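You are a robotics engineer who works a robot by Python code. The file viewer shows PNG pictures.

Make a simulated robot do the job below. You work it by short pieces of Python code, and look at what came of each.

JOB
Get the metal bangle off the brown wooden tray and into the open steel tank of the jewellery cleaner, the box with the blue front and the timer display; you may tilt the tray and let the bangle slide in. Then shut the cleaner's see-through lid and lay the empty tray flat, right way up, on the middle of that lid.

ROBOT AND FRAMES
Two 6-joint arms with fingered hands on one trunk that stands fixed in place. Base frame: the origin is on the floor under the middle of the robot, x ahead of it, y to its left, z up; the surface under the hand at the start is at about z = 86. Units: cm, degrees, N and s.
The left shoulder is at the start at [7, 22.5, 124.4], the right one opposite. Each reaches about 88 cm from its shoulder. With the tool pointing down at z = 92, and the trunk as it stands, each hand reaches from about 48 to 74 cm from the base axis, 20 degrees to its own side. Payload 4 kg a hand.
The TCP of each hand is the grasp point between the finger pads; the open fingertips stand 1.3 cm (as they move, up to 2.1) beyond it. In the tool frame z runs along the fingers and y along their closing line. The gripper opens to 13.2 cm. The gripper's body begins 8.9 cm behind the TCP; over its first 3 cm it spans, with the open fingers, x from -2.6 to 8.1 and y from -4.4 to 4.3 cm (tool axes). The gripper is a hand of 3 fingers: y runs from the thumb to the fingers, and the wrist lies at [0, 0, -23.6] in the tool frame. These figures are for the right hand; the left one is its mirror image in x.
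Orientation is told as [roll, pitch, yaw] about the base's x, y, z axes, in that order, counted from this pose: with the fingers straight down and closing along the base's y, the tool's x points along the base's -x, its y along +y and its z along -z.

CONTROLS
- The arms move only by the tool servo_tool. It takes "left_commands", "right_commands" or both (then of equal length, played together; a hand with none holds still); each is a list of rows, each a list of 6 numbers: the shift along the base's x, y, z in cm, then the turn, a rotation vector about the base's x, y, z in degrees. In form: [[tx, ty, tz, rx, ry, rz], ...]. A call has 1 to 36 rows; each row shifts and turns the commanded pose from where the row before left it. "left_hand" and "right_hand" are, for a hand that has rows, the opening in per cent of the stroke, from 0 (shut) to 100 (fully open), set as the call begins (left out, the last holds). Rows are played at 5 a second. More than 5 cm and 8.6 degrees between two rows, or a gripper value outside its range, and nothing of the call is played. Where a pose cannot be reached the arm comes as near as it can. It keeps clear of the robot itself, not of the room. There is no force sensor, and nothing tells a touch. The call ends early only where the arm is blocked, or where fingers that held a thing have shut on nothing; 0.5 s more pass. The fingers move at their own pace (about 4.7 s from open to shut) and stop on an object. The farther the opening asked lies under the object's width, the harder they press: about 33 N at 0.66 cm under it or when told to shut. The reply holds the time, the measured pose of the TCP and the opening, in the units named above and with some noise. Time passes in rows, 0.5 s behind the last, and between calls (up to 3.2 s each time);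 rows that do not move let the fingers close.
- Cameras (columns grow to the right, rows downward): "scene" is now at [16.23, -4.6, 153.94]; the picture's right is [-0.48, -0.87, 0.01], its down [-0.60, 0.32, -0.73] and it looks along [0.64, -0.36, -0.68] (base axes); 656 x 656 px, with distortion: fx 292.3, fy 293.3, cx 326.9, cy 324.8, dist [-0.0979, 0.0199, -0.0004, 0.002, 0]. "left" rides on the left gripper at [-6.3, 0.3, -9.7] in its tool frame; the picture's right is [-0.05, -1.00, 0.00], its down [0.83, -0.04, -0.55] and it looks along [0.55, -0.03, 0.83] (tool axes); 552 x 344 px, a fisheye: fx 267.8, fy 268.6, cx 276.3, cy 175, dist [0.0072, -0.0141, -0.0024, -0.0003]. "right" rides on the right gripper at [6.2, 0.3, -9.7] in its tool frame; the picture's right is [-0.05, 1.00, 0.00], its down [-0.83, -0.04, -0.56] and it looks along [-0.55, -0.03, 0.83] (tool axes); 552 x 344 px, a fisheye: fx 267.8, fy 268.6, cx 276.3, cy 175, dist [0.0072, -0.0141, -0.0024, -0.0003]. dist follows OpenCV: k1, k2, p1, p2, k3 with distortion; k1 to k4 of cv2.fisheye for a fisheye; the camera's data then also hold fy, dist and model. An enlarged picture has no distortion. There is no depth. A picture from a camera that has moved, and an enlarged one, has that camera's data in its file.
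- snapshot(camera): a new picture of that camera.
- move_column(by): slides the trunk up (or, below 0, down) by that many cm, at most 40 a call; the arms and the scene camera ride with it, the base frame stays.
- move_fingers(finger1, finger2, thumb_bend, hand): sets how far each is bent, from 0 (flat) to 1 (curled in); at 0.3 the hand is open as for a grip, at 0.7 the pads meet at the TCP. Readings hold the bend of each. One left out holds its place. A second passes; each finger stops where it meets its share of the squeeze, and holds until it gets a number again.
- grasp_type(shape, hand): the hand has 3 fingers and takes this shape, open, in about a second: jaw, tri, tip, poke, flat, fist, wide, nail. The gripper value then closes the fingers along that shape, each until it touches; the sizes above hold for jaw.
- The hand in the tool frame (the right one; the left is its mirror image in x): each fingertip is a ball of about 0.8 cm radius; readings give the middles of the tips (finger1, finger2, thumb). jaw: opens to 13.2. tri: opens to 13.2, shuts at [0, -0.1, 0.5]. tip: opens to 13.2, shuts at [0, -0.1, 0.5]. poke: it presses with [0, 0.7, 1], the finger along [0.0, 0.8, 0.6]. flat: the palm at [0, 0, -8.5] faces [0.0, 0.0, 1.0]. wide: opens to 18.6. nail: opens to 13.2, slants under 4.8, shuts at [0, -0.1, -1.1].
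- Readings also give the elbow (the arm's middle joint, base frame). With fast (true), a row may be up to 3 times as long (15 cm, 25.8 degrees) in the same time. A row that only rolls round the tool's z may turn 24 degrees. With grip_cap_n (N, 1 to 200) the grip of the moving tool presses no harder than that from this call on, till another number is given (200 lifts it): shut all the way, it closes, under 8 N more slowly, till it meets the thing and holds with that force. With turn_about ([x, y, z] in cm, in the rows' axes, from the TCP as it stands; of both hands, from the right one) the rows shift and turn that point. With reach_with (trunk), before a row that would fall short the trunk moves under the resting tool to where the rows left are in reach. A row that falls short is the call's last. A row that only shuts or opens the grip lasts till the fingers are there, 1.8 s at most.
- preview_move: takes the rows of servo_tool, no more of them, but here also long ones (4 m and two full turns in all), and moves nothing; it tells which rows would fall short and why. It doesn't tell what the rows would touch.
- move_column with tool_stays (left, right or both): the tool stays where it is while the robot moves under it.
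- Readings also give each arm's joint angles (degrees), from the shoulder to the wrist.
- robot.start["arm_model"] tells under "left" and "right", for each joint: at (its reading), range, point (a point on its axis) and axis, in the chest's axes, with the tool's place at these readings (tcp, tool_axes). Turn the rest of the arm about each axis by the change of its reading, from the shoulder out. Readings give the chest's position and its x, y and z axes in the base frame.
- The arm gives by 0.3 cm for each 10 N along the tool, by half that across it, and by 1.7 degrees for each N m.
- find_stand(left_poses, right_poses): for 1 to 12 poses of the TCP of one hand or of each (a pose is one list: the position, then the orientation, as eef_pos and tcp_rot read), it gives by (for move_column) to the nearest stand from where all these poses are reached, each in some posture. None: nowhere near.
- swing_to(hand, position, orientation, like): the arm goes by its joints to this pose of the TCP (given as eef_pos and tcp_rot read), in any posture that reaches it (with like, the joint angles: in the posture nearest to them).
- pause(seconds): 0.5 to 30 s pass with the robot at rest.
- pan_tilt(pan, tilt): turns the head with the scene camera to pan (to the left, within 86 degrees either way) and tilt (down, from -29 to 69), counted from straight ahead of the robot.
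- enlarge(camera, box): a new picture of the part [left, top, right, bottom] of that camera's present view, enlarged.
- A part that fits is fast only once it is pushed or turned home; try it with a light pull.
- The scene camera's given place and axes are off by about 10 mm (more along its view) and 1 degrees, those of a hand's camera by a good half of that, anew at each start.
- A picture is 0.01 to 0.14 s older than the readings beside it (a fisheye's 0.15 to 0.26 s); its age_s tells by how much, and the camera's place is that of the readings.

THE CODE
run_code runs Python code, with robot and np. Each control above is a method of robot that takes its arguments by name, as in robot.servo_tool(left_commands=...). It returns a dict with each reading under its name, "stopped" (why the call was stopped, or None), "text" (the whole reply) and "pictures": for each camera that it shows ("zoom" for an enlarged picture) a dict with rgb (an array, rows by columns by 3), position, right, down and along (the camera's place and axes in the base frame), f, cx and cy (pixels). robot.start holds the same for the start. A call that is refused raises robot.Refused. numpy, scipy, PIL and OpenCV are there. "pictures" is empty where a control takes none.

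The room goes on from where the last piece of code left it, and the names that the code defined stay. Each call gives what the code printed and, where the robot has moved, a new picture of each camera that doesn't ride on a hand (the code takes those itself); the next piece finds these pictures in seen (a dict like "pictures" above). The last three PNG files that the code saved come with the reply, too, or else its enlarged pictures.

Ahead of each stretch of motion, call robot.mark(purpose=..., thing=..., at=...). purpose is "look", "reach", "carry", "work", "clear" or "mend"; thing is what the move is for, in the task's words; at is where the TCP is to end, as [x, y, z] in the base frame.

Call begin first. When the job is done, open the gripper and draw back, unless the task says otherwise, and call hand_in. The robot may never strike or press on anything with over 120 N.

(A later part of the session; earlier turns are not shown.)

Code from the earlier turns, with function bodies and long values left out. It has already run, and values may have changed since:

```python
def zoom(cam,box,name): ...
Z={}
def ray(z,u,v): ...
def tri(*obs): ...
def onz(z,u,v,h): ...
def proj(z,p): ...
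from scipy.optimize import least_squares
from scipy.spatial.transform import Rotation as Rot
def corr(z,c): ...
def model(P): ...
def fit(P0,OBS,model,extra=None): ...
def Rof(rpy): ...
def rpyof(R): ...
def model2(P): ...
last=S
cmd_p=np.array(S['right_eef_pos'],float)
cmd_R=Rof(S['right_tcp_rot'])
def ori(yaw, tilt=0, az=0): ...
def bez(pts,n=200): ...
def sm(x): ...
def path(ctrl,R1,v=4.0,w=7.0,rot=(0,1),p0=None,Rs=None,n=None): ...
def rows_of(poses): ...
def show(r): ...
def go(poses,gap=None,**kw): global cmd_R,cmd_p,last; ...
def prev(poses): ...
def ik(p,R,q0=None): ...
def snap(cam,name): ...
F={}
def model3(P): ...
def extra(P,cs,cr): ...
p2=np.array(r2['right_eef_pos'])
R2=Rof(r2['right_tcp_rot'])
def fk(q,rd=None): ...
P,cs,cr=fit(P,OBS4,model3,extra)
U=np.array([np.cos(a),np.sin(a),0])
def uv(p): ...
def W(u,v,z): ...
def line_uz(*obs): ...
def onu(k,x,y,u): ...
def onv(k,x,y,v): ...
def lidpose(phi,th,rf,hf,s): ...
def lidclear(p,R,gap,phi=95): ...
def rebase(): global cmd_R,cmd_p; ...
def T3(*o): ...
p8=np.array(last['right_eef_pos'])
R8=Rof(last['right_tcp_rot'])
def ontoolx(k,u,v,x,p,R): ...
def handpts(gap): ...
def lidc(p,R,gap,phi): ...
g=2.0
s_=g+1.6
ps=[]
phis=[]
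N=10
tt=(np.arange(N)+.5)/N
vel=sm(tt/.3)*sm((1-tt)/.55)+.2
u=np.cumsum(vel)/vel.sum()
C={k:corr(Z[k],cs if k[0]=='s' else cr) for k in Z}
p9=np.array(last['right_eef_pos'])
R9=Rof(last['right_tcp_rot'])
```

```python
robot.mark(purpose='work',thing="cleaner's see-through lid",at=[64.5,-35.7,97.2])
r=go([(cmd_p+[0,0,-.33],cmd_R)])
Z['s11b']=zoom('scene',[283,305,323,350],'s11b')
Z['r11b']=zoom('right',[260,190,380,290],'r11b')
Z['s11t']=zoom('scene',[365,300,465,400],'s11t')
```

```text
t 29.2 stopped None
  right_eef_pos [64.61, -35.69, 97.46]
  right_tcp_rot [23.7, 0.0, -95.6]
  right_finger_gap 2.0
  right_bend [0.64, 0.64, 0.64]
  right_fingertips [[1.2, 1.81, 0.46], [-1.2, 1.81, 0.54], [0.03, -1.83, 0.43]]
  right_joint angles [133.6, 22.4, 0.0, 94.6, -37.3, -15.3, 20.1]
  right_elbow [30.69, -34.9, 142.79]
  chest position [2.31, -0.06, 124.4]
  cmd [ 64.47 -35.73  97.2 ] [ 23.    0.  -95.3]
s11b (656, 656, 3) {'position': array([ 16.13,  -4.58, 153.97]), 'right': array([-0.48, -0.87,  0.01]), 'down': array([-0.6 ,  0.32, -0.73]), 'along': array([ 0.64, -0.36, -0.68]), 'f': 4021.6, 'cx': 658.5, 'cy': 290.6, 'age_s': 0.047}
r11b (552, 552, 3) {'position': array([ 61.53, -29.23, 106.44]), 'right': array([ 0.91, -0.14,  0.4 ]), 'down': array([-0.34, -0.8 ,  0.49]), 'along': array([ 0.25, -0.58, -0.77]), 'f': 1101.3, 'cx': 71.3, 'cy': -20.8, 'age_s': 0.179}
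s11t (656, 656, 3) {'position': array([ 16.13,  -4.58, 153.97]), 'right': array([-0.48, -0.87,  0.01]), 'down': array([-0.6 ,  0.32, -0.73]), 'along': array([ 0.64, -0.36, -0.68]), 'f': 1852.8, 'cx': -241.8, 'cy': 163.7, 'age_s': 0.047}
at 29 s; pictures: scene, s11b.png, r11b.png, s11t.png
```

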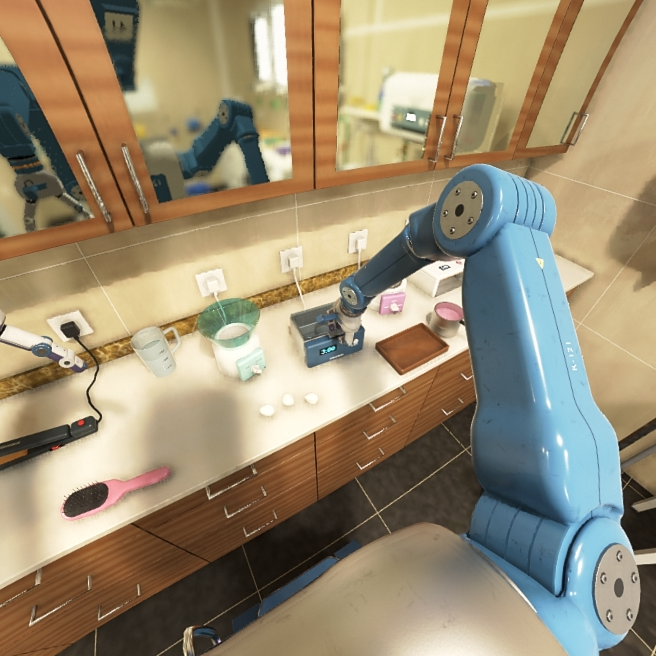

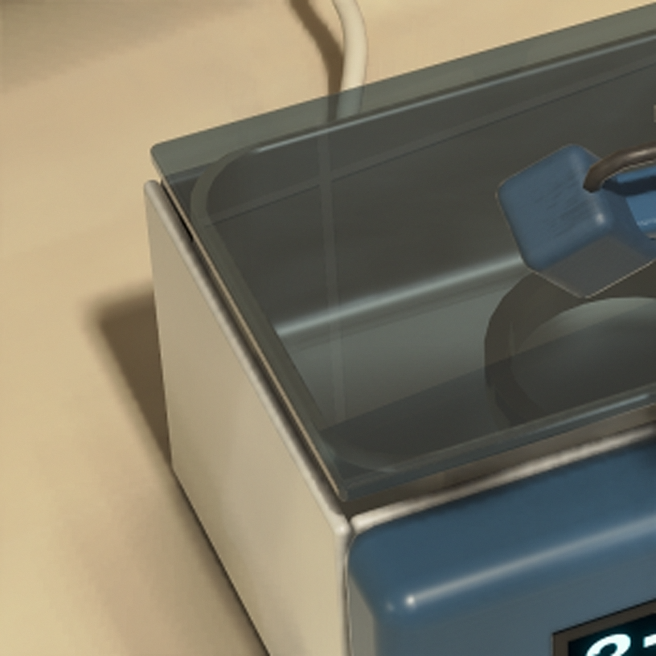

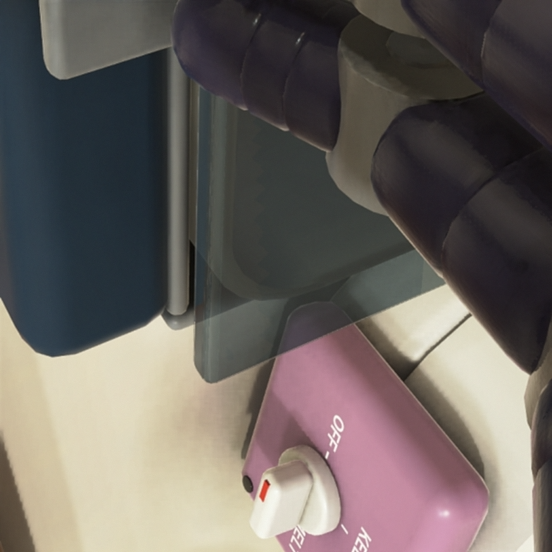

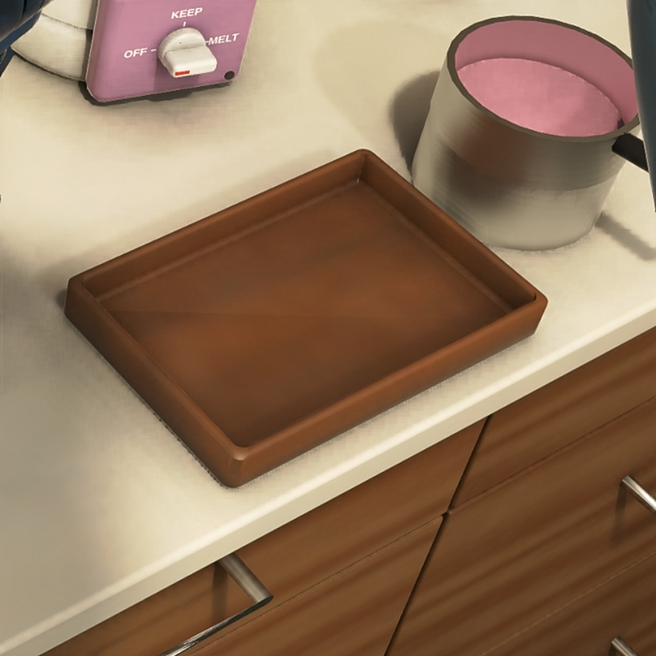

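```python
rebase()
LC=W(-0.4,0.05,96.95);print('lid centre',LC)
def ori2(yaw,tilt,roll):
    return Rot.from_euler('z',yaw+90,degrees=True).as_matrix()@Rot.from_euler('x',-roll,degrees=True).as_matrix()@ori(-90,tilt,0)
for tilt,roll in ((0,0),(0,15),(2,0),(2,10),(2,15),(3,10)):
    R=ori2(-95.3,tilt,roll);p=LC+[0,0,1.7]
    print(tilt,roll,ik(p,R),robot.preview_move(right_commands=rows_of([(np.array([62,-38,104.]),R),(p+[0,0,3],R),(p,R)]))['text'][:160])
R=ori2(-95.3,7,0);p=LC-6.17*U+[0,0,1.8];print(ik(p,R))
R=ori2(-90,5,0);p=np.array([50,-58.55,87.95]);print(ik(p,R),robot.preview_move(right_commands=rows_of([(p+[0,0,10],R),(p,R)]))['text'])
print('near wall',[ (onz(C['r2'],276,13,h),onz(C['r2'],276,43,h)) for h in (88.1,)],onz(C['r1_b'],276,50,88.1),onz(C['r1_b'],276,77,88.1),onz(C['r4'],276,22,88.1),onz(C['r4'],276,43,88.1))
print('corners',onz(C['r1_L'],365,124,88.3),onz(C['r1_R'],167,122,88.3))
```

```text
lid centre [ 72.6  -36.44  96.95]
0 0 (array([ 94.57,  12.38,   0.  ,  10.71,  -0.76, -81.92,  -6.97]), np.float64(0.491639196187785)) right hand would fall short: row 2, 3 (row 2: the arm is stretched; short by 2.5 cm and 0.0 degrees; no clear posture reaches the last pose from here; it does w
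0 15 (array([ 93.78,   6.95,   0.  ,  10.71, -15.48, -81.6 ,   0.51]), np.float64(0.19083279953227383)) right hand would fall short: row 2, 3 (row 2: the arm is stretched; short by 2.1 cm and 0.0 degrees; no clear posture reaches the last pose from here; it does w
2 0 (array([ 97.98,  12.56,   0.  ,  17.47,  -1.29, -77.39,  -6.95]), np.float64(1.737753894159433e-10)) right hand would fall short: row 2, 3 (row 2: the arm is stretched; short by 1.6 cm and 0.0 degrees; no clear posture reaches the last pose from here; it does w
2 10 (array([101.18,   8.96,   0.  ,  24.69, -11.94, -73.09,  -0.49]), np.float64(2.3061950180166078e-14)) right hand would fall short: row 2, 3 (row 2: the arm is stretched; short by 1.2 cm and 0.0 degrees; no clear posture reaches the last pose from here; it does w
2 15 (array([101.24,   7.12,   0.  ,  25.7 , -16.96, -72.68,   2.82]), np.float64(3.3307782667415895e-10)) right hand would fall short: row 2, 3 (row 2: the arm is stretched; short by 1.2 cm and 0.0 degrees; no clear posture reaches the last pose from here; it does w
3 10 (array([103.71,   9.08,   0.  ,  29.78, -12.55, -69.57,   0.17]), np.float64(3.0356885530077416e-14)) right hand would fall short: row 2, 3 (row 2: the arm is stretched; short by 0.8 cm and 0.0 degrees; no clear posture reaches the last pose from here; it does w
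(array([124.29,  16.38,   0.  ,  69.44, -10.82, -46.33,  -2.01]), np.float64(2.8012222870068963e-10))
(array([126.24,  56.  ,   0.  ,  74.94, -40.06, -40.48, -19.41]), np.float64(2.198900361490944e-14)) every row is in reach
right fingertips at the last pose, as now bent (base frame): [[51.8, -57.6, 87.2], [51.8, -60.0, 87.2], [48.1, -58.8, 87.0]]
near wall [(array([ 49.61, -58.5 ,  88.1 ]), array([ 50.24, -58.52,  88.1 ]))] [ 49.76 -58.34  88.1 ] [ 50.39 -58.37  88.1 ] [ 49.77 -58.54  88.1 ] [ 50.37 -58.57  88.1 ]
corners [ 50.03 -48.87  88.3 ] [ 50.01 -68.28  88.3 ]
at 29 s; pictures: scene
```

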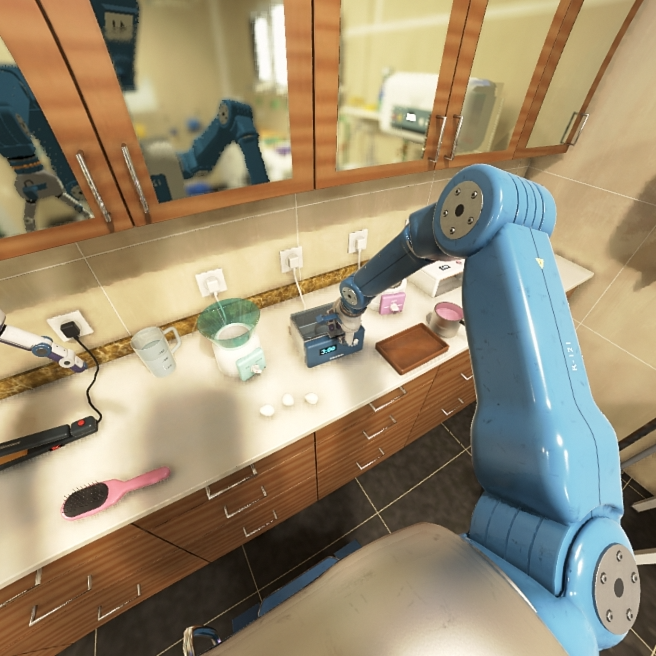

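```python
Rg=ori2(-90,10,0)
ps=path([[62.3,-35.7,104],[49.8,-57.5,103.5],[49.9,-58.57,91.5]],Rg,v=3.6)
print(np.array([p for p,_ in ps]))
t=robot.preview_move(right_commands=rows_of(ps+[(np.array([50,-58.57,87.8]),Rg)]))['text'];print(t)
if t.startswith('every row'):
    robot.mark(purpose='reach',thing='brown wooden tray',at=[50.0,-58.6,87.85])
    r=go(ps)
    F['r12']=snap('right','r12')
    Z['r12']=zoom('right',[150,40,400,290],'r12z')
    Z['s12']=zoom('scene',[365,300,465,400],'s12')
```

```text
[[ 64.45 -35.72  97.87]
 [ 63.67 -36.27  99.17]
 [ 62.01 -38.19 100.61]
 [ 60.12 -40.84 101.4 ]
 [ 58.28 -43.64 101.65]
 [ 56.5  -46.48 101.47]
 [ 54.8  -49.32 100.89]
 [ 53.2  -52.08  99.87]
 [ 51.76 -54.68  98.31]
 [ 50.61 -56.88  96.08]
 [ 50.01 -58.17  93.52]
 [ 49.9  -58.52  91.94]
 [ 49.9  -58.57  91.5 ]]
every row is in reach
right fingertips at the last pose, as now bent (base frame): [[51.8, -57.6, 87.2], [51.8, -60.0, 87.2], [48.2, -58.8, 86.6]]
t 32.2 stopped None
  right_eef_pos [50.17, -58.94, 91.21]
  right_tcp_rot [10.0, 0.2, -89.8]
  right_finger_gap 1.96
  right_bend [0.64, 0.64, 0.64]
  right_fingertips [[1.2, 1.81, 0.46], [-1.2, 1.81, 0.54], [0.03, -1.83, 0.43]]
  right_joint angles [139.8, 65.4, 0.0, 81.2, -56.3, -43.1, -12.1]
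  right_elbow [17.94, -51.86, 132.77]
  chest position [2.26, -0.09, 124.34]
  cmd [ 49.9  -58.57  91.5 ] [ 10.   0. -90.]
r12z (552, 552, 3) {'position': array([ 48.47, -52.61, 100.74]), 'right': array([ 0.98, -0.05,  0.17]), 'down': array([-0.14, -0.83,  0.54]), 'along': array([ 0.12, -0.55, -0.82]), 'f': 495.7, 'cx': 279.2, 'cy': 301.6, 'age_s': 0.182}
s12 (656, 656, 3) {'position': array([ 16.23,  -4.61, 153.95]), 'right': array([-0.48, -0.87,  0.01]), 'down': array([-0.6 ,  0.32, -0.73]), 'along': array([ 0.64, -0.36, -0.68]), 'f': 1852.8, 'cx': -241.8, 'cy': 163.7, 'age_s': 0.051}
at 32 s; pictures: scene, r12.png, r12z.png, s12.png
```

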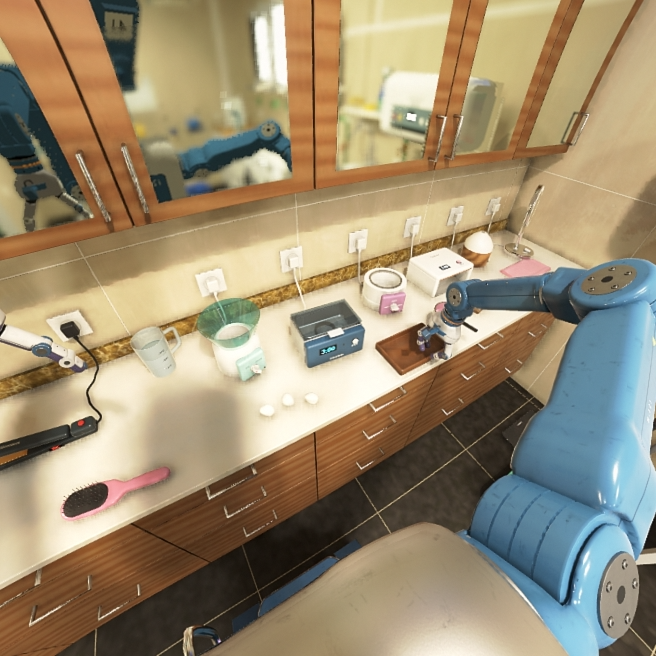

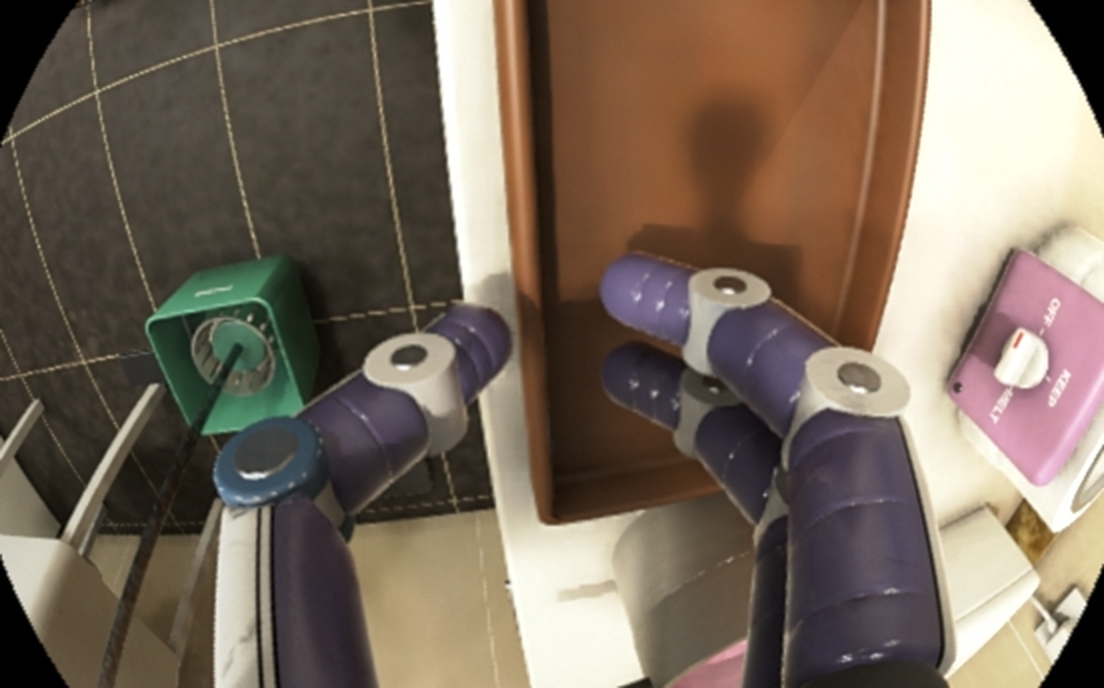

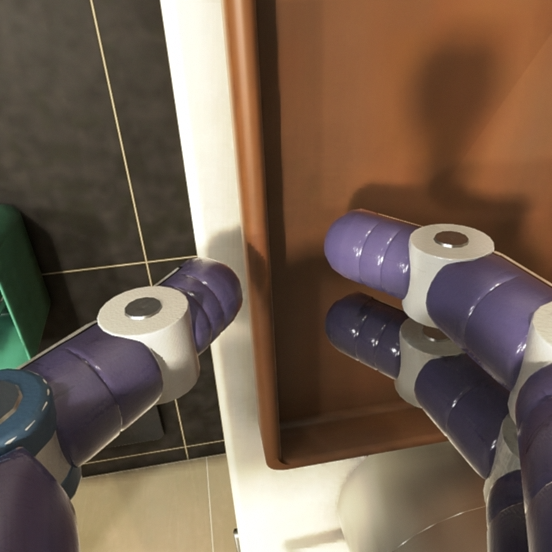

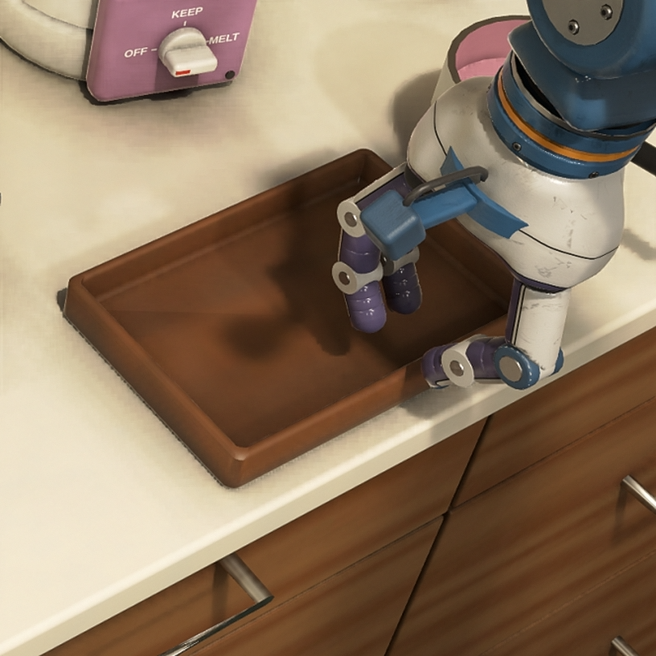

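```python
C={k:corr(Z[k],cs if k[0]=='s' else cr) for k in Z}
p=np.array(last['right_eef_pos']);R=Rof(last['right_tcp_rot'])
print('wall inner edge',onz(C['r12'],263,200,88.15),onz(C['r12'],255,10,88.15),'outer',onz(C['r12'],240,200,86.4),onz(C['r12'],224,10,86.4),'corner',onz(C['r12'],275,464,88.3))
for t in last['right_fingertips']: print(p+R@t,proj(C['r12'],p+R@t),proj(C['s12'],p+R@t))
print('thumb dip',ontoolx('r12',143,308,1.0,p,R),'f1 dip',ontoolx('r12',450,239,2.2,p,R))
print('tips seen',ontoolx('r12',205,294,0,p,R),ontoolx('r12',363,247,1.2,p,R),ontoolx('r12',359,325,-1.2,p,R))
print('scene',ontoolx('s12',457,367,1.0,p,R),ontoolx('s12',511,368,1.0,p,R),ontoolx('s12',343,277,2.2,p,R),ontoolx('s12',348,215,2.2,p,R))
```

```text
wall inner edge [ 49.7  -57.72  88.15] [ 49.77 -53.23  88.15] outer [ 49.22 -58.34  86.4 ] [ 49.23 -53.27  86.4 ] corner [ 49.54 -68.51  88.3 ]
[ 52.03 -57.73  91.08] [381.96 235.68] [367.83 316.44]
[ 52.05 -60.13  90.99] [374.62 318.2 ] [404.99 298.63]
[ 48.44 -58.91  90.47] [229.94 285.63] [439.73 366.19]
thumb dip [ 1.   -3.27 -1.88] f1 dip [ 2.2   2.56 -1.82]
tips seen [ 0.   -2.41  0.14] [ 1.2   1.29 -0.07] [-1.2   1.37  0.27]
scene [ 1.   -2.84 -1.61] [ 1.   -4.74 -4.21] [ 2.2   3.37 -1.34] [ 2.2   4.68 -4.52]
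at 32 s; pictures: none, as the robot has not moved
```

```python
def intool(z,p,R): return R.T@(z['position']-p),R.T@z['right'],R.T@z['down'],R.T@z['along']
print(intool(Z['r2'],p2,R2));print(intool(Z['r8'],p8,R8));print(intool(Z['r12'],p,R))
def toolcam(z,c):
    B=np.array([[-0.05,1.0,0.0],[-0.83,-0.04,-0.56],[-0.553,-0.029,0.832]]).T;u_,_,vt=np.linalg.svd(B);B=u_@vt
    o={k:v for k,v in z.items() if k!='rgb'};o['position']=np.array([6.22,0.3,-9.72]);o['right'],o['down'],o['along']=B.T
    return corr(o,c)
TO=[('r12',[0.0,-1.85,0.43],205,294),('r12',[1.2,1.8,0.5],362,247),('r12',[-1.2,1.8,0.5],358,325),('r2',[0,-5.1,0.4],143,245),('r2',[1.2,5.0,0.5],428,204),('r2',[-1.2,5.0,0.5],417,259),('r8',[0,-3.2,0.43],152,296),('r8',[1.2,3.11,0.5],418,244),('r8',[-1.2,3.11,0.5],408,322)]
for k,t,a,b in TO: print(k,proj(toolcam(Z[k],np.zeros(6)),t)-[a,b],proj(toolcam(Z[k],cr),t)-[a,b])
s=least_squares(lambda c:np.concatenate([(c-cr)/.4]+[(proj(toolcam(Z[k],c),t)-[a,b])/3 for k,t,a,b in TO]),cr);ct=s.x;print(ct,s.fun[6:])
def handcam(z,rd):
    p=np.array(rd['right_eef_pos']);R=Rof(rd['right_tcp_rot']);o=toolcam(z,ct);o['position']=p+R@o['position']
    for k in('right','down','along'): o[k]=R@o[k]
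    return o
h=handcam(Z['r12'],last)
print('wall inner edge',onz(h,263,200,88.15),onz(h,255,10,88.15),'outer',onz(h,240,200,86.4),onz(h,224,10,86.4),'corner',onz(h,275,464,88.3))
```

```text
(array([ 6.35,  0.41, -9.73]), array([-0.05,  1.  ,  0.  ]), array([-0.83, -0.04, -0.56]), array([-0.55, -0.03,  0.83]))
(array([ 6.23,  0.4 , -9.59]), array([-0.06,  1.  , -0.  ]), array([-0.83, -0.05, -0.56]), array([-0.55, -0.03,  0.83]))
(array([ 6.37, -0.  , -9.65]), array([-0.05,  1.  , -0.  ]), array([-0.83, -0.04, -0.56]), array([-0.56, -0.03,  0.83]))
r12 [-1.64 -8.94] [ 12.15 -13.48]
r12 [ -5.28 -15.19] [  6.77 -18.53]
r12 [-4.8  -7.26] [  5.29 -11.54]
r2 [-5.24 -7.24] [  5.   -10.63]
r2 [ -0.55 -10.66] [  4.96 -12.4 ]
r2 [-2.23 -6.83] [ 2.57 -9.47]
r8 [-4.14 -8.61] [ 10.33 -13.35]
r8 [ -3.12 -14.78] [  7.47 -17.82]
r8 [-2.84 -6.32] [  6.14 -10.46]
[-0.27 -0.15 -0.13  0.43  0.76 -0.23] [ 1.22  0.33 -0.32 -1.14 -0.6   0.85 -0.46 -0.33  0.14 -0.69 -0.56  0.05  0.48  0.34  0.05 -0.88 -0.21  1.24]
wall inner edge [ 50.2  -57.58  88.15] [ 50.26 -53.13  88.15] outer [ 49.72 -58.2   86.4 ] [ 49.72 -53.17  86.4 ] corner [ 50.06 -68.28  88.3 ]
at 32 s; pictures: none, as the robot has not moved
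```

```python
rebase()
robot.mark(purpose='reach',thing='brown wooden tray',at=[49.95,-58.6,87.9])
r=go(path([[49.95,-58.6,89.8],[49.95,-58.6,87.9]],Rg,v=1.2))
if not r['stopped'] and abs(r['right_eef_pos'][2]-87.9)<0.3 and abs(r['right_eef_pos'][0]-49.95)<0.4:
    r=go([(cmd_p,cmd_R)],gap=0,grip_cap_n=35)
Z['r13']=zoom('right',[150,10,480,340],'r13')
Z['s13']=zoom('scene',[365,300,465,400],'s13')
rd13=last
```

```text
t 33.3 stopped None
  right_eef_pos [49.74, -58.46, 87.74]
  right_tcp_rot [9.8, -0.3, -90.1]
  right_finger_gap 1.96
  right_bend [0.64, 0.64, 0.64]
  right_fingertips [[1.2, 1.81, 0.46], [-1.2, 1.81, 0.54], [0.03, -1.83, 0.43]]
  right_joint angles [132.5, 62.7, 0.0, 80.8, -51.6, -36.5, -13.4]
  right_elbow [20.16, -51.14, 131.95]
  chest position [2.27, -0.08, 124.34]
  cmd [ 49.95 -58.6   87.9 ] [ 10.   0. -90.]
t 34.9 stopped None
  right_eef_pos [49.73, -58.47, 87.86]
  right_tcp_rot [9.9, -0.3, -90.1]
  right_finger_gap 0.63
  right_bend [0.71, 0.71, 0.67]
  right_fingertips [[1.27, 0.46, 0.39], [-1.24, 0.5, 0.42], [0.03, -1.11, 0.22]]
  right_joint angles [132.7, 62.8, 0.0, 80.9, -51.9, -36.6, -13.3]
  right_elbow [19.96, -51.43, 132.37]
  chest position [2.28, -0.07, 124.34]
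  cmd [ 49.95 -58.6   87.9 ] [ 10.   0. -90.]
r13 (552, 552, 3) {'position': array([ 48.35, -52.03,  97.49]), 'right': array([ 0.98, -0.05,  0.17]), 'down': array([-0.14, -0.83,  0.54]), 'along': array([ 0.12, -0.56, -0.82]), 'f': 290.6, 'cx': 191.7, 'cy': 275.8, 'age_s': 0.168}
s13 (656, 656, 3) {'position': array([ 16.25,  -4.59, 153.94]), 'right': array([-0.48, -0.87,  0.01]), 'down': array([-0.6 ,  0.32, -0.73]), 'along': array([ 0.64, -0.36, -0.68]), 'f': 1852.8, 'cx': -241.8, 'cy': 163.7, 'age_s': 0.037}
at 35 s; pictures: scene, r13.png, s13.png
```

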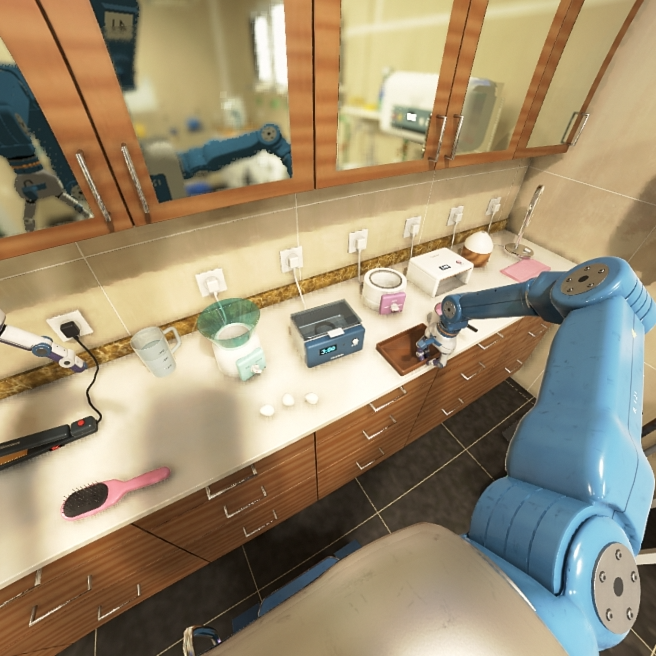

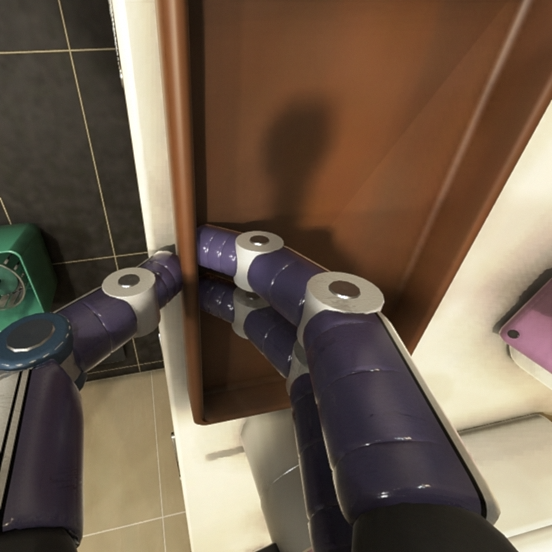

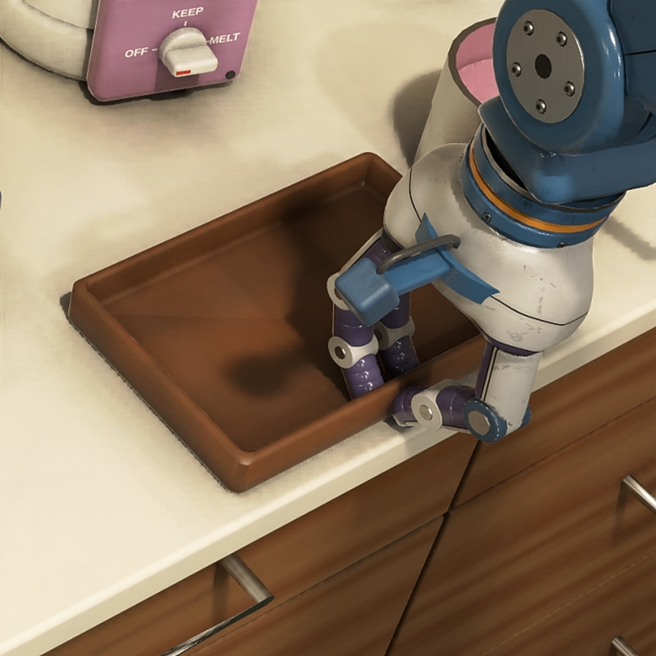

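```python
rebase()
robot.mark(purpose='carry',thing='brown wooden tray',at=[66.7,-35.9,98.8])
r=go(path([cmd_p+[0,0.3,3.2]],ori2(-90,13,0),v=0.9))
Z['r14']=zoom('right',[150,10,480,340],'r14')
Z['s14']=zoom('scene',[365,300,465,400],'s14')
rd14=last
```

```text
t 36.2 stopped None
  right_eef_pos [49.67, -58.26, 90.95]
  right_tcp_rot [12.4, 0.2, -89.9]
  right_finger_gap 0.65
  right_bend [0.71, 0.71, 0.67]
  right_fingertips [[1.12, 0.65, 0.59], [-1.19, 0.64, 0.5], [0.03, -1.11, 0.22]]
  right_joint angles [144.9, 70.7, 0.0, 85.2, -65.5, -43.1, -6.8]
  right_elbow [15.9, -53.1, 131.28]
  chest position [2.26, -0.12, 124.34]
  cmd [ 49.73 -58.17  91.06] [ 13.   0. -90.]
r14 (552, 552, 3) {'position': array([ 47.92, -51.91, 100.57]), 'right': array([ 0.97, -0.05,  0.22]), 'down': array([-0.16, -0.83,  0.53]), 'along': array([ 0.15, -0.55, -0.82]), 'f': 290.6, 'cx': 191.7, 'cy': 275.8, 'age_s': 0.17}
s14 (656, 656, 3) {'position': array([ 16.23,  -4.65, 153.95]), 'right': array([-0.48, -0.87,  0.01]), 'down': array([-0.6 ,  0.32, -0.73]), 'along': array([ 0.64, -0.36, -0.68]), 'f': 1852.8, 'cx': -241.8, 'cy': 163.7, 'age_s': 0.039}
at 36 s; pictures: scene, r14.png, s14.png
```

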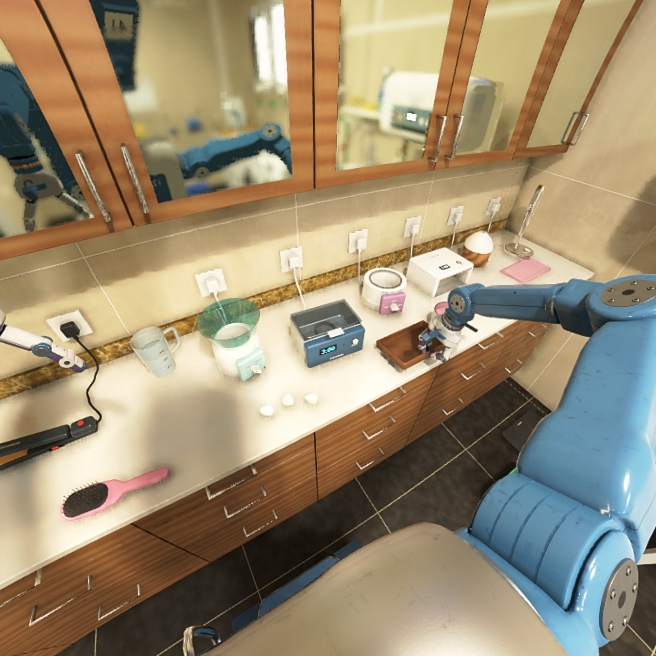

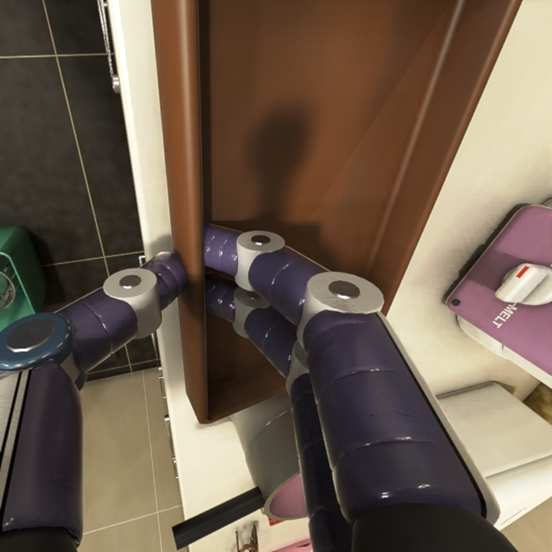

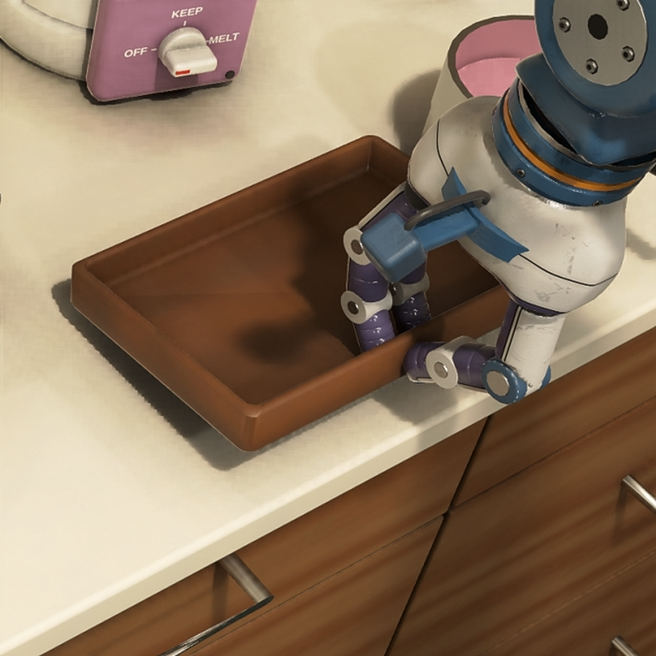

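```python
TD,TW=12.34,19.36
TC={'nL':[-TD/2,TW/2,0],'nR':[-TD/2,-TW/2,0],'fL':[TD/2,TW/2,0],'fR':[TD/2,-TW/2,0]}
def traypose(pts,lines,x0):
    def f(x):
        Rm=Rot.from_euler('xyz',x[3:],degrees=True).as_matrix();o=[]
        for c,n,a,b in pts: o+=list((proj(c,x[:3]+Rm@TC[n])-[a,b])/2)
        for c,n1,n2,a,b in lines:
            oo,d=ray(c,a,b);A=x[:3]+Rm@TC[n1];B=x[:3]+Rm@TC[n2];nn=np.cross(A-oo,B-oo);o.append(nn@d/np.linalg.norm(nn)*c['f']/2.5)
        return np.array(o)
    s=least_squares(f,np.array(x0,float));print('tray rim centre',s.x[:3],'rpy',s.x[3:],'res',s.fun.round(1));return s.x
c13,c14=corr(Z['s13'],cs),corr(Z['s14'],cs);h13,h14=handcam(Z['r13'],rd13),handcam(Z['r14'],rd14)
x13=traypose([(c13,'nL',246,458),(c13,'fL',80,284),(c13,'fR',369,156),(h13,'nR',199,421)],[(h13,'nL','nR',177,10),(h13,'fL','fR',542,105),(h13,'fL','fR',412,348)],[56,-58.5,88.3,0,0,0])
x14=traypose([(c14,'nL',253,408),(c14,'fL',80,265),(c14,'fR',371,139),(h14,'nR',204,419)],[(h14,'nL','nR',189,10),(h14,'fL','fR',512,5),(h14,'fL','fR',385,305)],[56,-58.5,90.3,0,10,0])
def rel(x,rd):
    p=np.array(rd['right_eef_pos']);R=Rof(rd['right_tcp_rot']);Rm=Rot.from_euler('xyz',x[3:],degrees=True).as_matrix()
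    print('tips in tray frame',[Rm.T@(p+R@t-x[:3]) for t in rd['right_fingertips']],'low far edge z',(x[:3]+Rm@[6.4,0,-2.2])[2],'low near edge z',(x[:3]+Rm@[-6.4,0,-2.2])[2])
    return R.T@(x[:3]-p),R.T@Rm
rel(x13,rd13);tp,tR=rel(x14,rd14)
Z['s14b']=zoom('scene',[370,335,420,385],'s14b')
Z['r14b']=zoom('right',[215,100,335,220],'r14b')
```

```text
tray rim centre [ 55.75 -58.55  88.53] rpy [ 1.17 -0.29  0.13] res [ 1.2  1.3 -0.4  1.   0.7  1.3  0.5  0.3  1.7  2.3  0.4]
tray rim centre [ 55.98 -58.57  90.53] rpy [1.55 8.13 0.34] res [ 1.7  2.5 -0.3  1.2  0.6  1.6  0.4  0.5  2.8  2.8  1.2]
tips in tray frame [array([-5.5 ,  1.34, -0.98]), array([-5.46, -1.17, -0.94]), array([-7.08,  0.1 , -1.04])] low far edge z 86.35992010193587 low near edge z 86.29617548988367
tips in tray frame [array([-5.48,  1.45, -0.84]), array([-5.53, -0.86, -0.7 ]), array([-7.26,  0.36, -1.08])] low far edge z 87.44701657114676 low near edge z 89.25787759873347
s14b (656, 656, 3) {'position': array([ 16.23,  -4.65, 153.95]), 'right': array([-0.48, -0.87,  0.01]), 'down': array([-0.6 ,  0.32, -0.73]), 'along': array([ 0.64, -0.36, -0.68]), 'f': 3756.5, 'cx': -555.2, 'cy': -128.1, 'age_s': 0.039}
r14b (552, 552, 3) {'position': array([ 47.92, -51.91, 100.57]), 'right': array([ 0.97, -0.05,  0.22]), 'down': array([-0.16, -0.83,  0.53]), 'along': array([ 0.15, -0.55, -0.82]), 'f': 1180.1, 'cx': 281.9, 'cy': 346.3, 'age_s': 0.17}
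at 36 s; pictures: s14b.png, r14b.png
```

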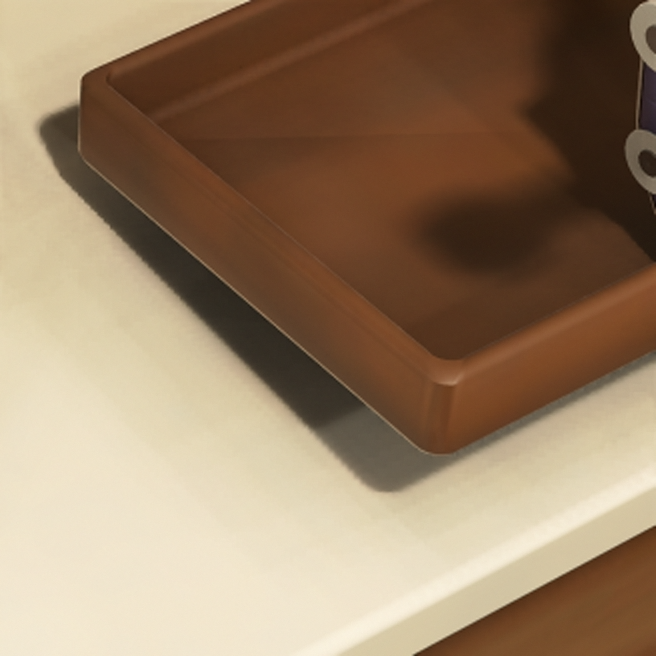

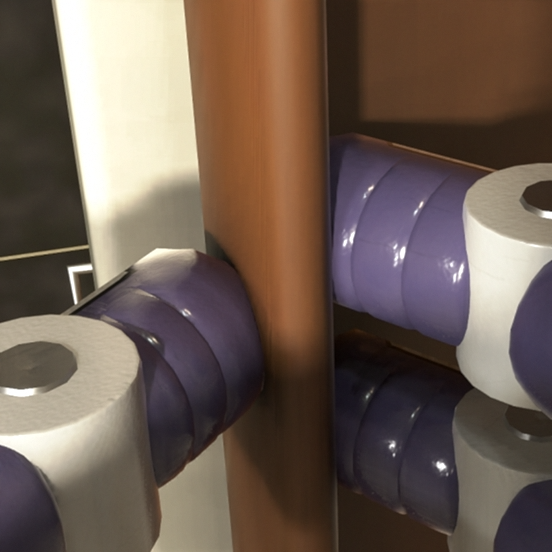

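```python
Z['r15']=zoom('right',[150,10,480,340],'r15')
Z['s15']=zoom('scene',[280,285,380,385],'s15')
def edge(z,row):
    a=z['rgb'][row].astype(int).sum(1);i=np.arange(400,550);return i[np.argmax(np.diff(a)[400:550])]
print([(edge(Z['r14'],r_),edge(Z['r15'],r_)) for r_ in (20,80,150)])
Rp=ori2(-95.3,22,0)
Rtray=Rp@tR;print('tray rpy at 22',Rot.from_matrix(Rtray).as_euler('xyz',degrees=True))
pp=LC+[0,0,2.3]-Rp@tp;print('tcp at place',pp,ik(pp,Rp,[125,16,0,70,-10,-40,0]))
rebase()
ps=path([cmd_p+[0,0.5,13],[60,-40,109.5],pp+[-.3,0,3.5]],Rp,v=2.6,rot=(0,0.6))
q=last['right_joint angles']
for p,R in ps:
    cor=np.array([uv(p+R@(tp+tR@[a,b,-2.3])) for a in np.linspace(-6.5,6.5,8) for b in np.linspace(-10,10,9)])
    d=np.sqrt(np.maximum(0,np.maximum(-8.8-cor[:,0],cor[:,0]-6))**2+np.maximum(0,abs(cor[:,1])-9.3)**2+np.maximum(0,cor[:,2]-97)**2).min()
    q,e=ik(p,R,q);print(p,round(d,1),round(cor[:,2].min(),1),q.round(0))
print(robot.preview_move(right_commands=rows_of(ps))['text'])
```

```text
r15 (552, 552, 3) {'position': array([ 47.92, -51.91, 100.57]), 'right': array([ 0.97, -0.05,  0.22]), 'down': array([-0.16, -0.83,  0.53]), 'along': array([ 0.15, -0.55, -0.82]), 'f': 290.6, 'cx': 191.7, 'cy': 275.8, 'age_s': 0.17}
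s15 (656, 656, 3) {'position': array([ 16.23,  -4.65, 153.95]), 'right': array([-0.48, -0.87,  0.01]), 'down': array([-0.6 ,  0.32, -0.73]), 'along': array([ 0.64, -0.36, -0.68]), 'f': 1904.4, 'cx': 308.1, 'cy': 260.6, 'age_s': 0.039}
[(np.int64(513), np.int64(513)), (np.int64(487), np.int64(487)), (np.int64(457), np.int64(457))]
tray rpy at 22 [ 1.31 -1.47 -5.1 ]
tcp at place [ 66.37 -35.53  98.61] (array([132.11,  19.53,   0.  ,  88.36, -23.73, -20.77,   8.64]), np.float64(9.922841327934062e-12))
[ 49.67 -58.25  91.2 ] 3.7 87.3 [144.  69.   0.  85. -64. -43.  -8.]
[ 49.69 -58.19  91.93] 3.7 88.1 [146.  70.   0.  85. -65. -44.  -7.]
[ 49.79 -57.96  93.33] 3.4 89.5 [150.  72.   0.  86. -69. -48.  -5.]
[ 50.09 -57.38  95.31] 2.9 91.7 [156.  74.   0.  88. -73. -52.  -1.]
[ 50.67 -56.34  97.47] 1.9 94.1 [161.  76.   0.  91. -77. -55.   3.]
[ 51.46 -54.99  99.39] 0.6 96.4 [164.  76.   0.  94. -79. -56.   7.]
[ 52.41 -53.4  101.03] 1.8 98.4 [165.  73.   0.  96. -78. -55.  11.]
[ 53.5  -51.65 102.41] 3.5 100.1 [164.  69.   0.  98. -77. -51.  15.]
[ 54.68 -49.78 103.53] 4.9 101.5 [162.  63.   0. 100. -74. -47.  18.]
[ 55.96 -47.83 104.39] 5.8 102.3 [160.  57.   0. 101. -69. -42.  21.]
[ 57.31 -45.84 105.  ] 6.4 102.9 [157.  50.   0. 101. -64. -38.  21.]
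[ 58.73 -43.83 105.35] 6.7 103.3 [153.  43.   0. 100. -57. -34.  20.]
[ 60.21 -41.84 105.4 ] 6.6 103.3 [150.  37.   0.  99. -50. -31.  18.]
[ 61.75 -39.91 105.13] 6.3 103.1 [147.  32.   0.  97. -42. -29.  16.]
[ 63.3  -38.11 104.47] 5.6 102.4 [144.  27.   0.  95. -35. -27.  14.]
[ 64.62 -36.77 103.57] 4.6 101.5 [141.  23.   0.  93. -30. -26.  11.]
[ 65.49 -35.99 102.76] 3.8 100.7 [139.  21.   0.  91. -27. -25.  10.]
[ 65.92 -35.64 102.29] 3.3 100.2 [137.  20.   0.  90. -25. -25.   9.]
[ 66.07 -35.53 102.11] 3.1 100.1 [137.  20.   0.  90. -24. -24.   9.]
every row is in reach
right fingertips at the last pose, as now bent (base frame): [[66.9, -34.3, 101.9], [66.7, -36.7, 101.9], [65.1, -35.3, 101.5]]
at 36 s; pictures: scene, r15.png, s15.png
```

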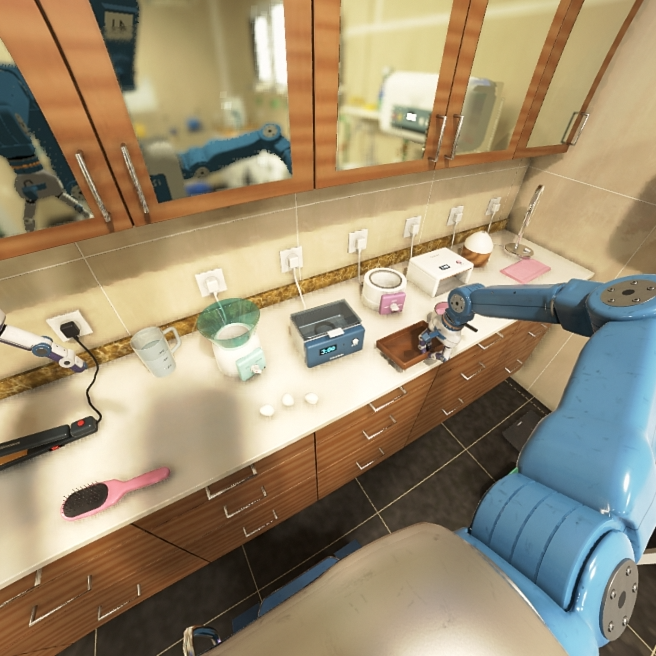

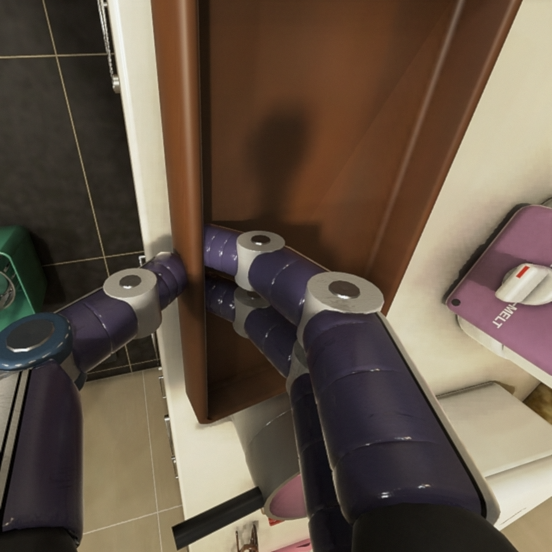

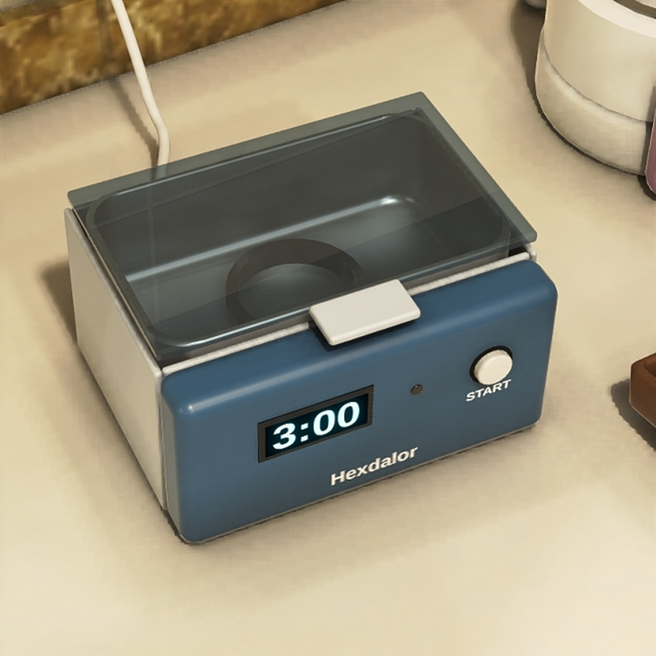

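```python
c15=corr(Z['s15'],cs)
LCs=np.array([onz(c15,*a,96.95) for a in ((68,192),(421,92),(537,236),(158,346))]);print(LCs,LCs.mean(0),uv(LCs.mean(0)))
print('warmer knob',tri((corr(Z['s_tray'],cs),183,72),(h14,523,273)),'warmer top',onz(corr(Z['s1'],cs),163,60,95))
def clear(p,R,droop=0):
    Rd=Rot.from_euler('y',droop,degrees=True).as_matrix()
    w=np.array([p+Rd@R@(tp+tR@[a,b,c]) for a in np.linspace(-6.5,6.5,8) for b in np.linspace(-10,10,9) for c in (-2.3,0)]);cor=np.array([uv(x) for x in w])
    d=np.sqrt(np.maximum(0,np.maximum(-8.8-cor[:,0],cor[:,0]-6))**2+np.maximum(0,abs(cor[:,1])-9.3)**2+np.maximum(0,cor[:,2]-97)**2).min()
    cyl=lambda x,y,r,z:np.sqrt(np.maximum(0,np.hypot(w[:,0]-x,w[:,1]-y)-r)**2+np.maximum(0,w[:,2]-z)**2).min()
    return np.array([d,cyl(57.9,-74.6,4.9,94.5),cyl(80,-64,10.5,96)])
Rp=ori2(-95.5,21.5,0);pp=(LC+LCs.mean(0))/2+[0,0,2.3]-Rp@tp;print(pp)
ps0=path([cmd_p+[.8,.6,8],[54,-59,108.5],[62,-41,108],pp+[-.2,0,3.3]],Rp,v=2.8)
L=np.cumsum([np.linalg.norm(b[0]-a) for a,b in zip([cmd_p]+[x[0] for x in ps0[:-1]],ps0)]);L/=L[-1]
ps=[(p,ori2(-90-5.5*sm((f-.35)/.55),12.4+9.1*sm(f/.35),0)) for (p,_),f in zip(ps0,L)]
q=last['right_joint angles']
for p,R in ps:
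    q,e=ik(p,R,q);print(p,clear(p,R),clear(p,R,10),q.round(0))
print(robot.preview_move(right_commands=rows_of(ps))['text'])
```

```text
[[ 79.26 -27.89  96.95]
 [ 77.51 -46.19  96.95]
 [ 65.93 -45.01  96.95]
 [ 68.2  -26.97  96.95]] [ 72.72 -36.52  96.95] [-0.27 -0.02 96.95]
warmer knob (array([ 70.92, -62.54,  90.1 ]), [0.07, 0.07]) warmer top [ 81.76 -66.83  95.  ]
[ 66.43 -35.55  98.67]
[ 49.7  -58.24  91.21] [3.7  1.21 7.07] [3.81 1.17 7.51] [144.  69.   0.  85. -64. -43.  -7.]
[ 49.79 -58.19  91.97] [3.63 1.25 6.97] [3.73 1.23 7.41] [146.  70.   0.  85. -66. -44.  -6.]
[ 50.01 -58.11  93.44] [3.5  1.31 6.73] [3.57 1.33 7.15] [150.  72.   0.  86. -69. -47.  -5.]
[ 50.47 -57.93  95.56] [3.23 1.51 6.25] [3.29 1.46 6.59] [157.  76.   0.  88. -74. -52.  -3.]
[ 51.22 -57.51  97.99] [2.73 2.21 5.62] [2.79 1.92 5.75] [166.  81.   0.  90. -81. -57.  -0.]
[ 52.21 -56.72 100.25] [2.41 4.55 4.98] [1.9  3.68 5.05] [170.  82.   0.  91. -83. -59.   2.]
[ 53.4 -55.5 102.2] [3.84 6.95 5.48] [1.7  6.2  4.37] [169.  77.   0.  93. -79. -56.   3.]
[ 54.72 -53.88 103.73] [5.29 9.12 6.2 ] [3.15 8.53 4.43] [164.  68.   0.  93. -71. -50.   4.]
[ 56.09 -51.96 104.81] [ 6.28 11.13  7.02] [ 4.16 10.77  4.95] [160.  61.   0.  93. -64. -46.   5.]
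[ 57.47 -49.87 105.49] [ 6.89 13.09  7.65] [ 4.77 12.84  5.51] [157.  54.   0.  94. -59. -42.   6.]
[ 58.83 -47.69 105.82] [ 7.17 14.95  7.98] [ 5.06 14.87  5.86] [154.  48.   0.  94. -53. -39.   8.]
[ 60.16 -45.46 105.85] [ 7.14 16.83  8.01] [ 5.07 16.82  5.94] [151.  42.   0.  94. -48. -36.   9.]
[ 61.46 -43.23 105.6 ] [ 6.82 18.71  7.84] [ 4.8  18.75  5.86] [148.  37.   0.  94. -43. -33.  11.]
[ 62.74 -41.03 105.09] [ 6.24 20.59  7.61] [ 4.27 20.63  5.79] [145.  32.   0.  93. -38. -30.  11.]
[ 64.   -38.93 104.31] [ 5.37 22.41  7.49] [ 3.48 22.43  5.93] [142.  27.   0.  92. -33. -28.  11.]
[ 65.04 -37.25 103.39] [ 4.39 23.88  7.56] [ 2.54 23.88  6.32] [140.  23.   0.  91. -28. -27.  10.]
[ 65.75 -36.2  102.6 ] [ 3.6  24.81  7.7 ] [ 1.76 24.79  6.71] [138.  21.   0.  89. -25. -26.   9.]
[ 66.1  -35.71 102.14] [ 3.14 25.25  7.78] [ 1.29 25.22  6.93] [137.  20.   0.  89. -24. -25.   8.]
[ 66.23 -35.55 101.97] [ 2.97 25.39  7.81] [ 1.12 25.36  7.02] [136.  20.   0.  89. -23. -25.   8.]
every row is in reach
right fingertips at the last pose, as now bent (base frame): [[67.1, -34.3, 101.8], [66.8, -36.7, 101.8], [65.3, -35.3, 101.4]]
at 36 s; pictures: scene
```

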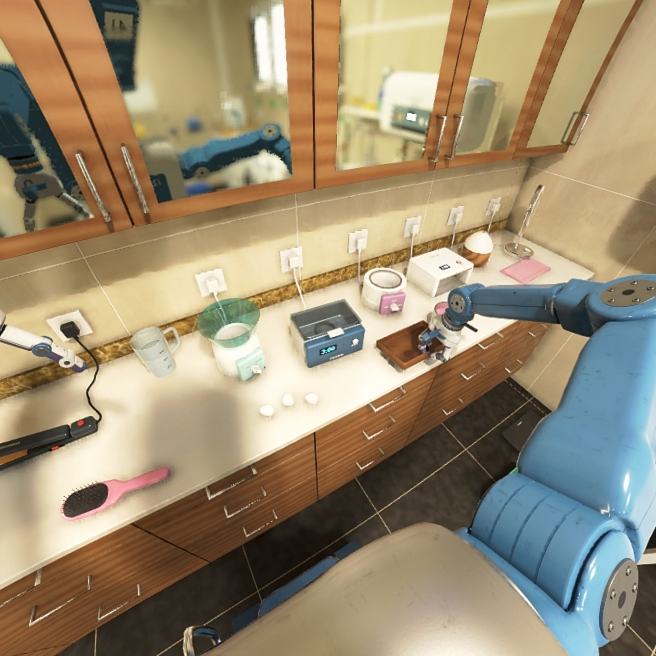

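```python
ps0=path([cmd_p+[3.0,.3,7],[55,-60,109],[62,-41,108],pp+[-.2,0,3.3]],Rp,v=2.7)
L=np.cumsum([np.linalg.norm(b[0]-a) for a,b in zip([cmd_p]+[x[0] for x in ps0[:-1]],ps0)]);L/=L[-1]
ps=[(p,ori2(-90-5.5*sm((f-.35)/.55),12.4+9.1*sm(f/.4),0)) for (p,_),f in zip(ps0,L)]
q=last['right_joint angles'];Q=[]
for p,R in ps: q,e=ik(p,R,q);Q.append(q)
c0=np.min([clear(p,R) for p,R in ps],0);c1=np.min([clear(p,R,10) for p,R in ps],0);print(c0,c1,np.max(Q,0))
t=robot.preview_move(right_commands=rows_of(ps))['text']
if t.startswith('every row') and c0[0]>2 and c1.min()>1 and np.max(Q,0)[0]<166:
    robot.mark(purpose='carry',thing='brown wooden tray',at=[float(x) for x in pp])
    r=go(ps);rd16=last
    Z['r16']=zoom('right',[150,10,480,340],'r16')
    Z['s16']=zoom('scene',[280,285,380,385],'s16')
```

```text
[2.37 1.17 3.75] [1.12 1.17 3.25] [160.22  70.64   0.    92.68 -23.37 -25.23  10.32]
t 40.3 stopped None
  right_eef_pos [66.39, -35.4, 101.92]
  right_tcp_rot [22.1, -0.1, -95.4]
  right_finger_gap 0.56
  right_bend [0.71, 0.71, 0.67]
  right_fingertips [[1.12, 0.65, 0.59], [-1.19, 0.64, 0.5], [0.03, -1.11, 0.22]]
  right_joint angles [137.1, 19.8, 0.0, 90.0, -25.3, -24.1, 9.9]
  right_elbow [30.02, -33.54, 144.56]
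  chest position [2.3, -0.1, 124.34]
  cmd [ 66.23 -35.55 101.97] [ 21.5   0.  -95.5]
r16 (552, 552, 3) {'position': array([ 63.54, -28.77, 111.15]), 'right': array([ 0.92, -0.14,  0.38]), 'down': array([-0.33, -0.8 ,  0.5 ]), 'along': array([ 0.23, -0.58, -0.78]), 'f': 290.6, 'cx': 191.7, 'cy': 275.8, 'age_s': 0.174}
s16 (656, 656, 3) {'position': array([ 16.28,  -4.63, 153.94]), 'right': array([-0.48, -0.87,  0.01]), 'down': array([-0.6 ,  0.32, -0.73]), 'along': array([ 0.64, -0.36, -0.68]), 'f': 1904.4, 'cx': 308.1, 'cy': 260.6, 'age_s': 0.043}
at 40 s; pictures: scene, r16.png, s16.png
```

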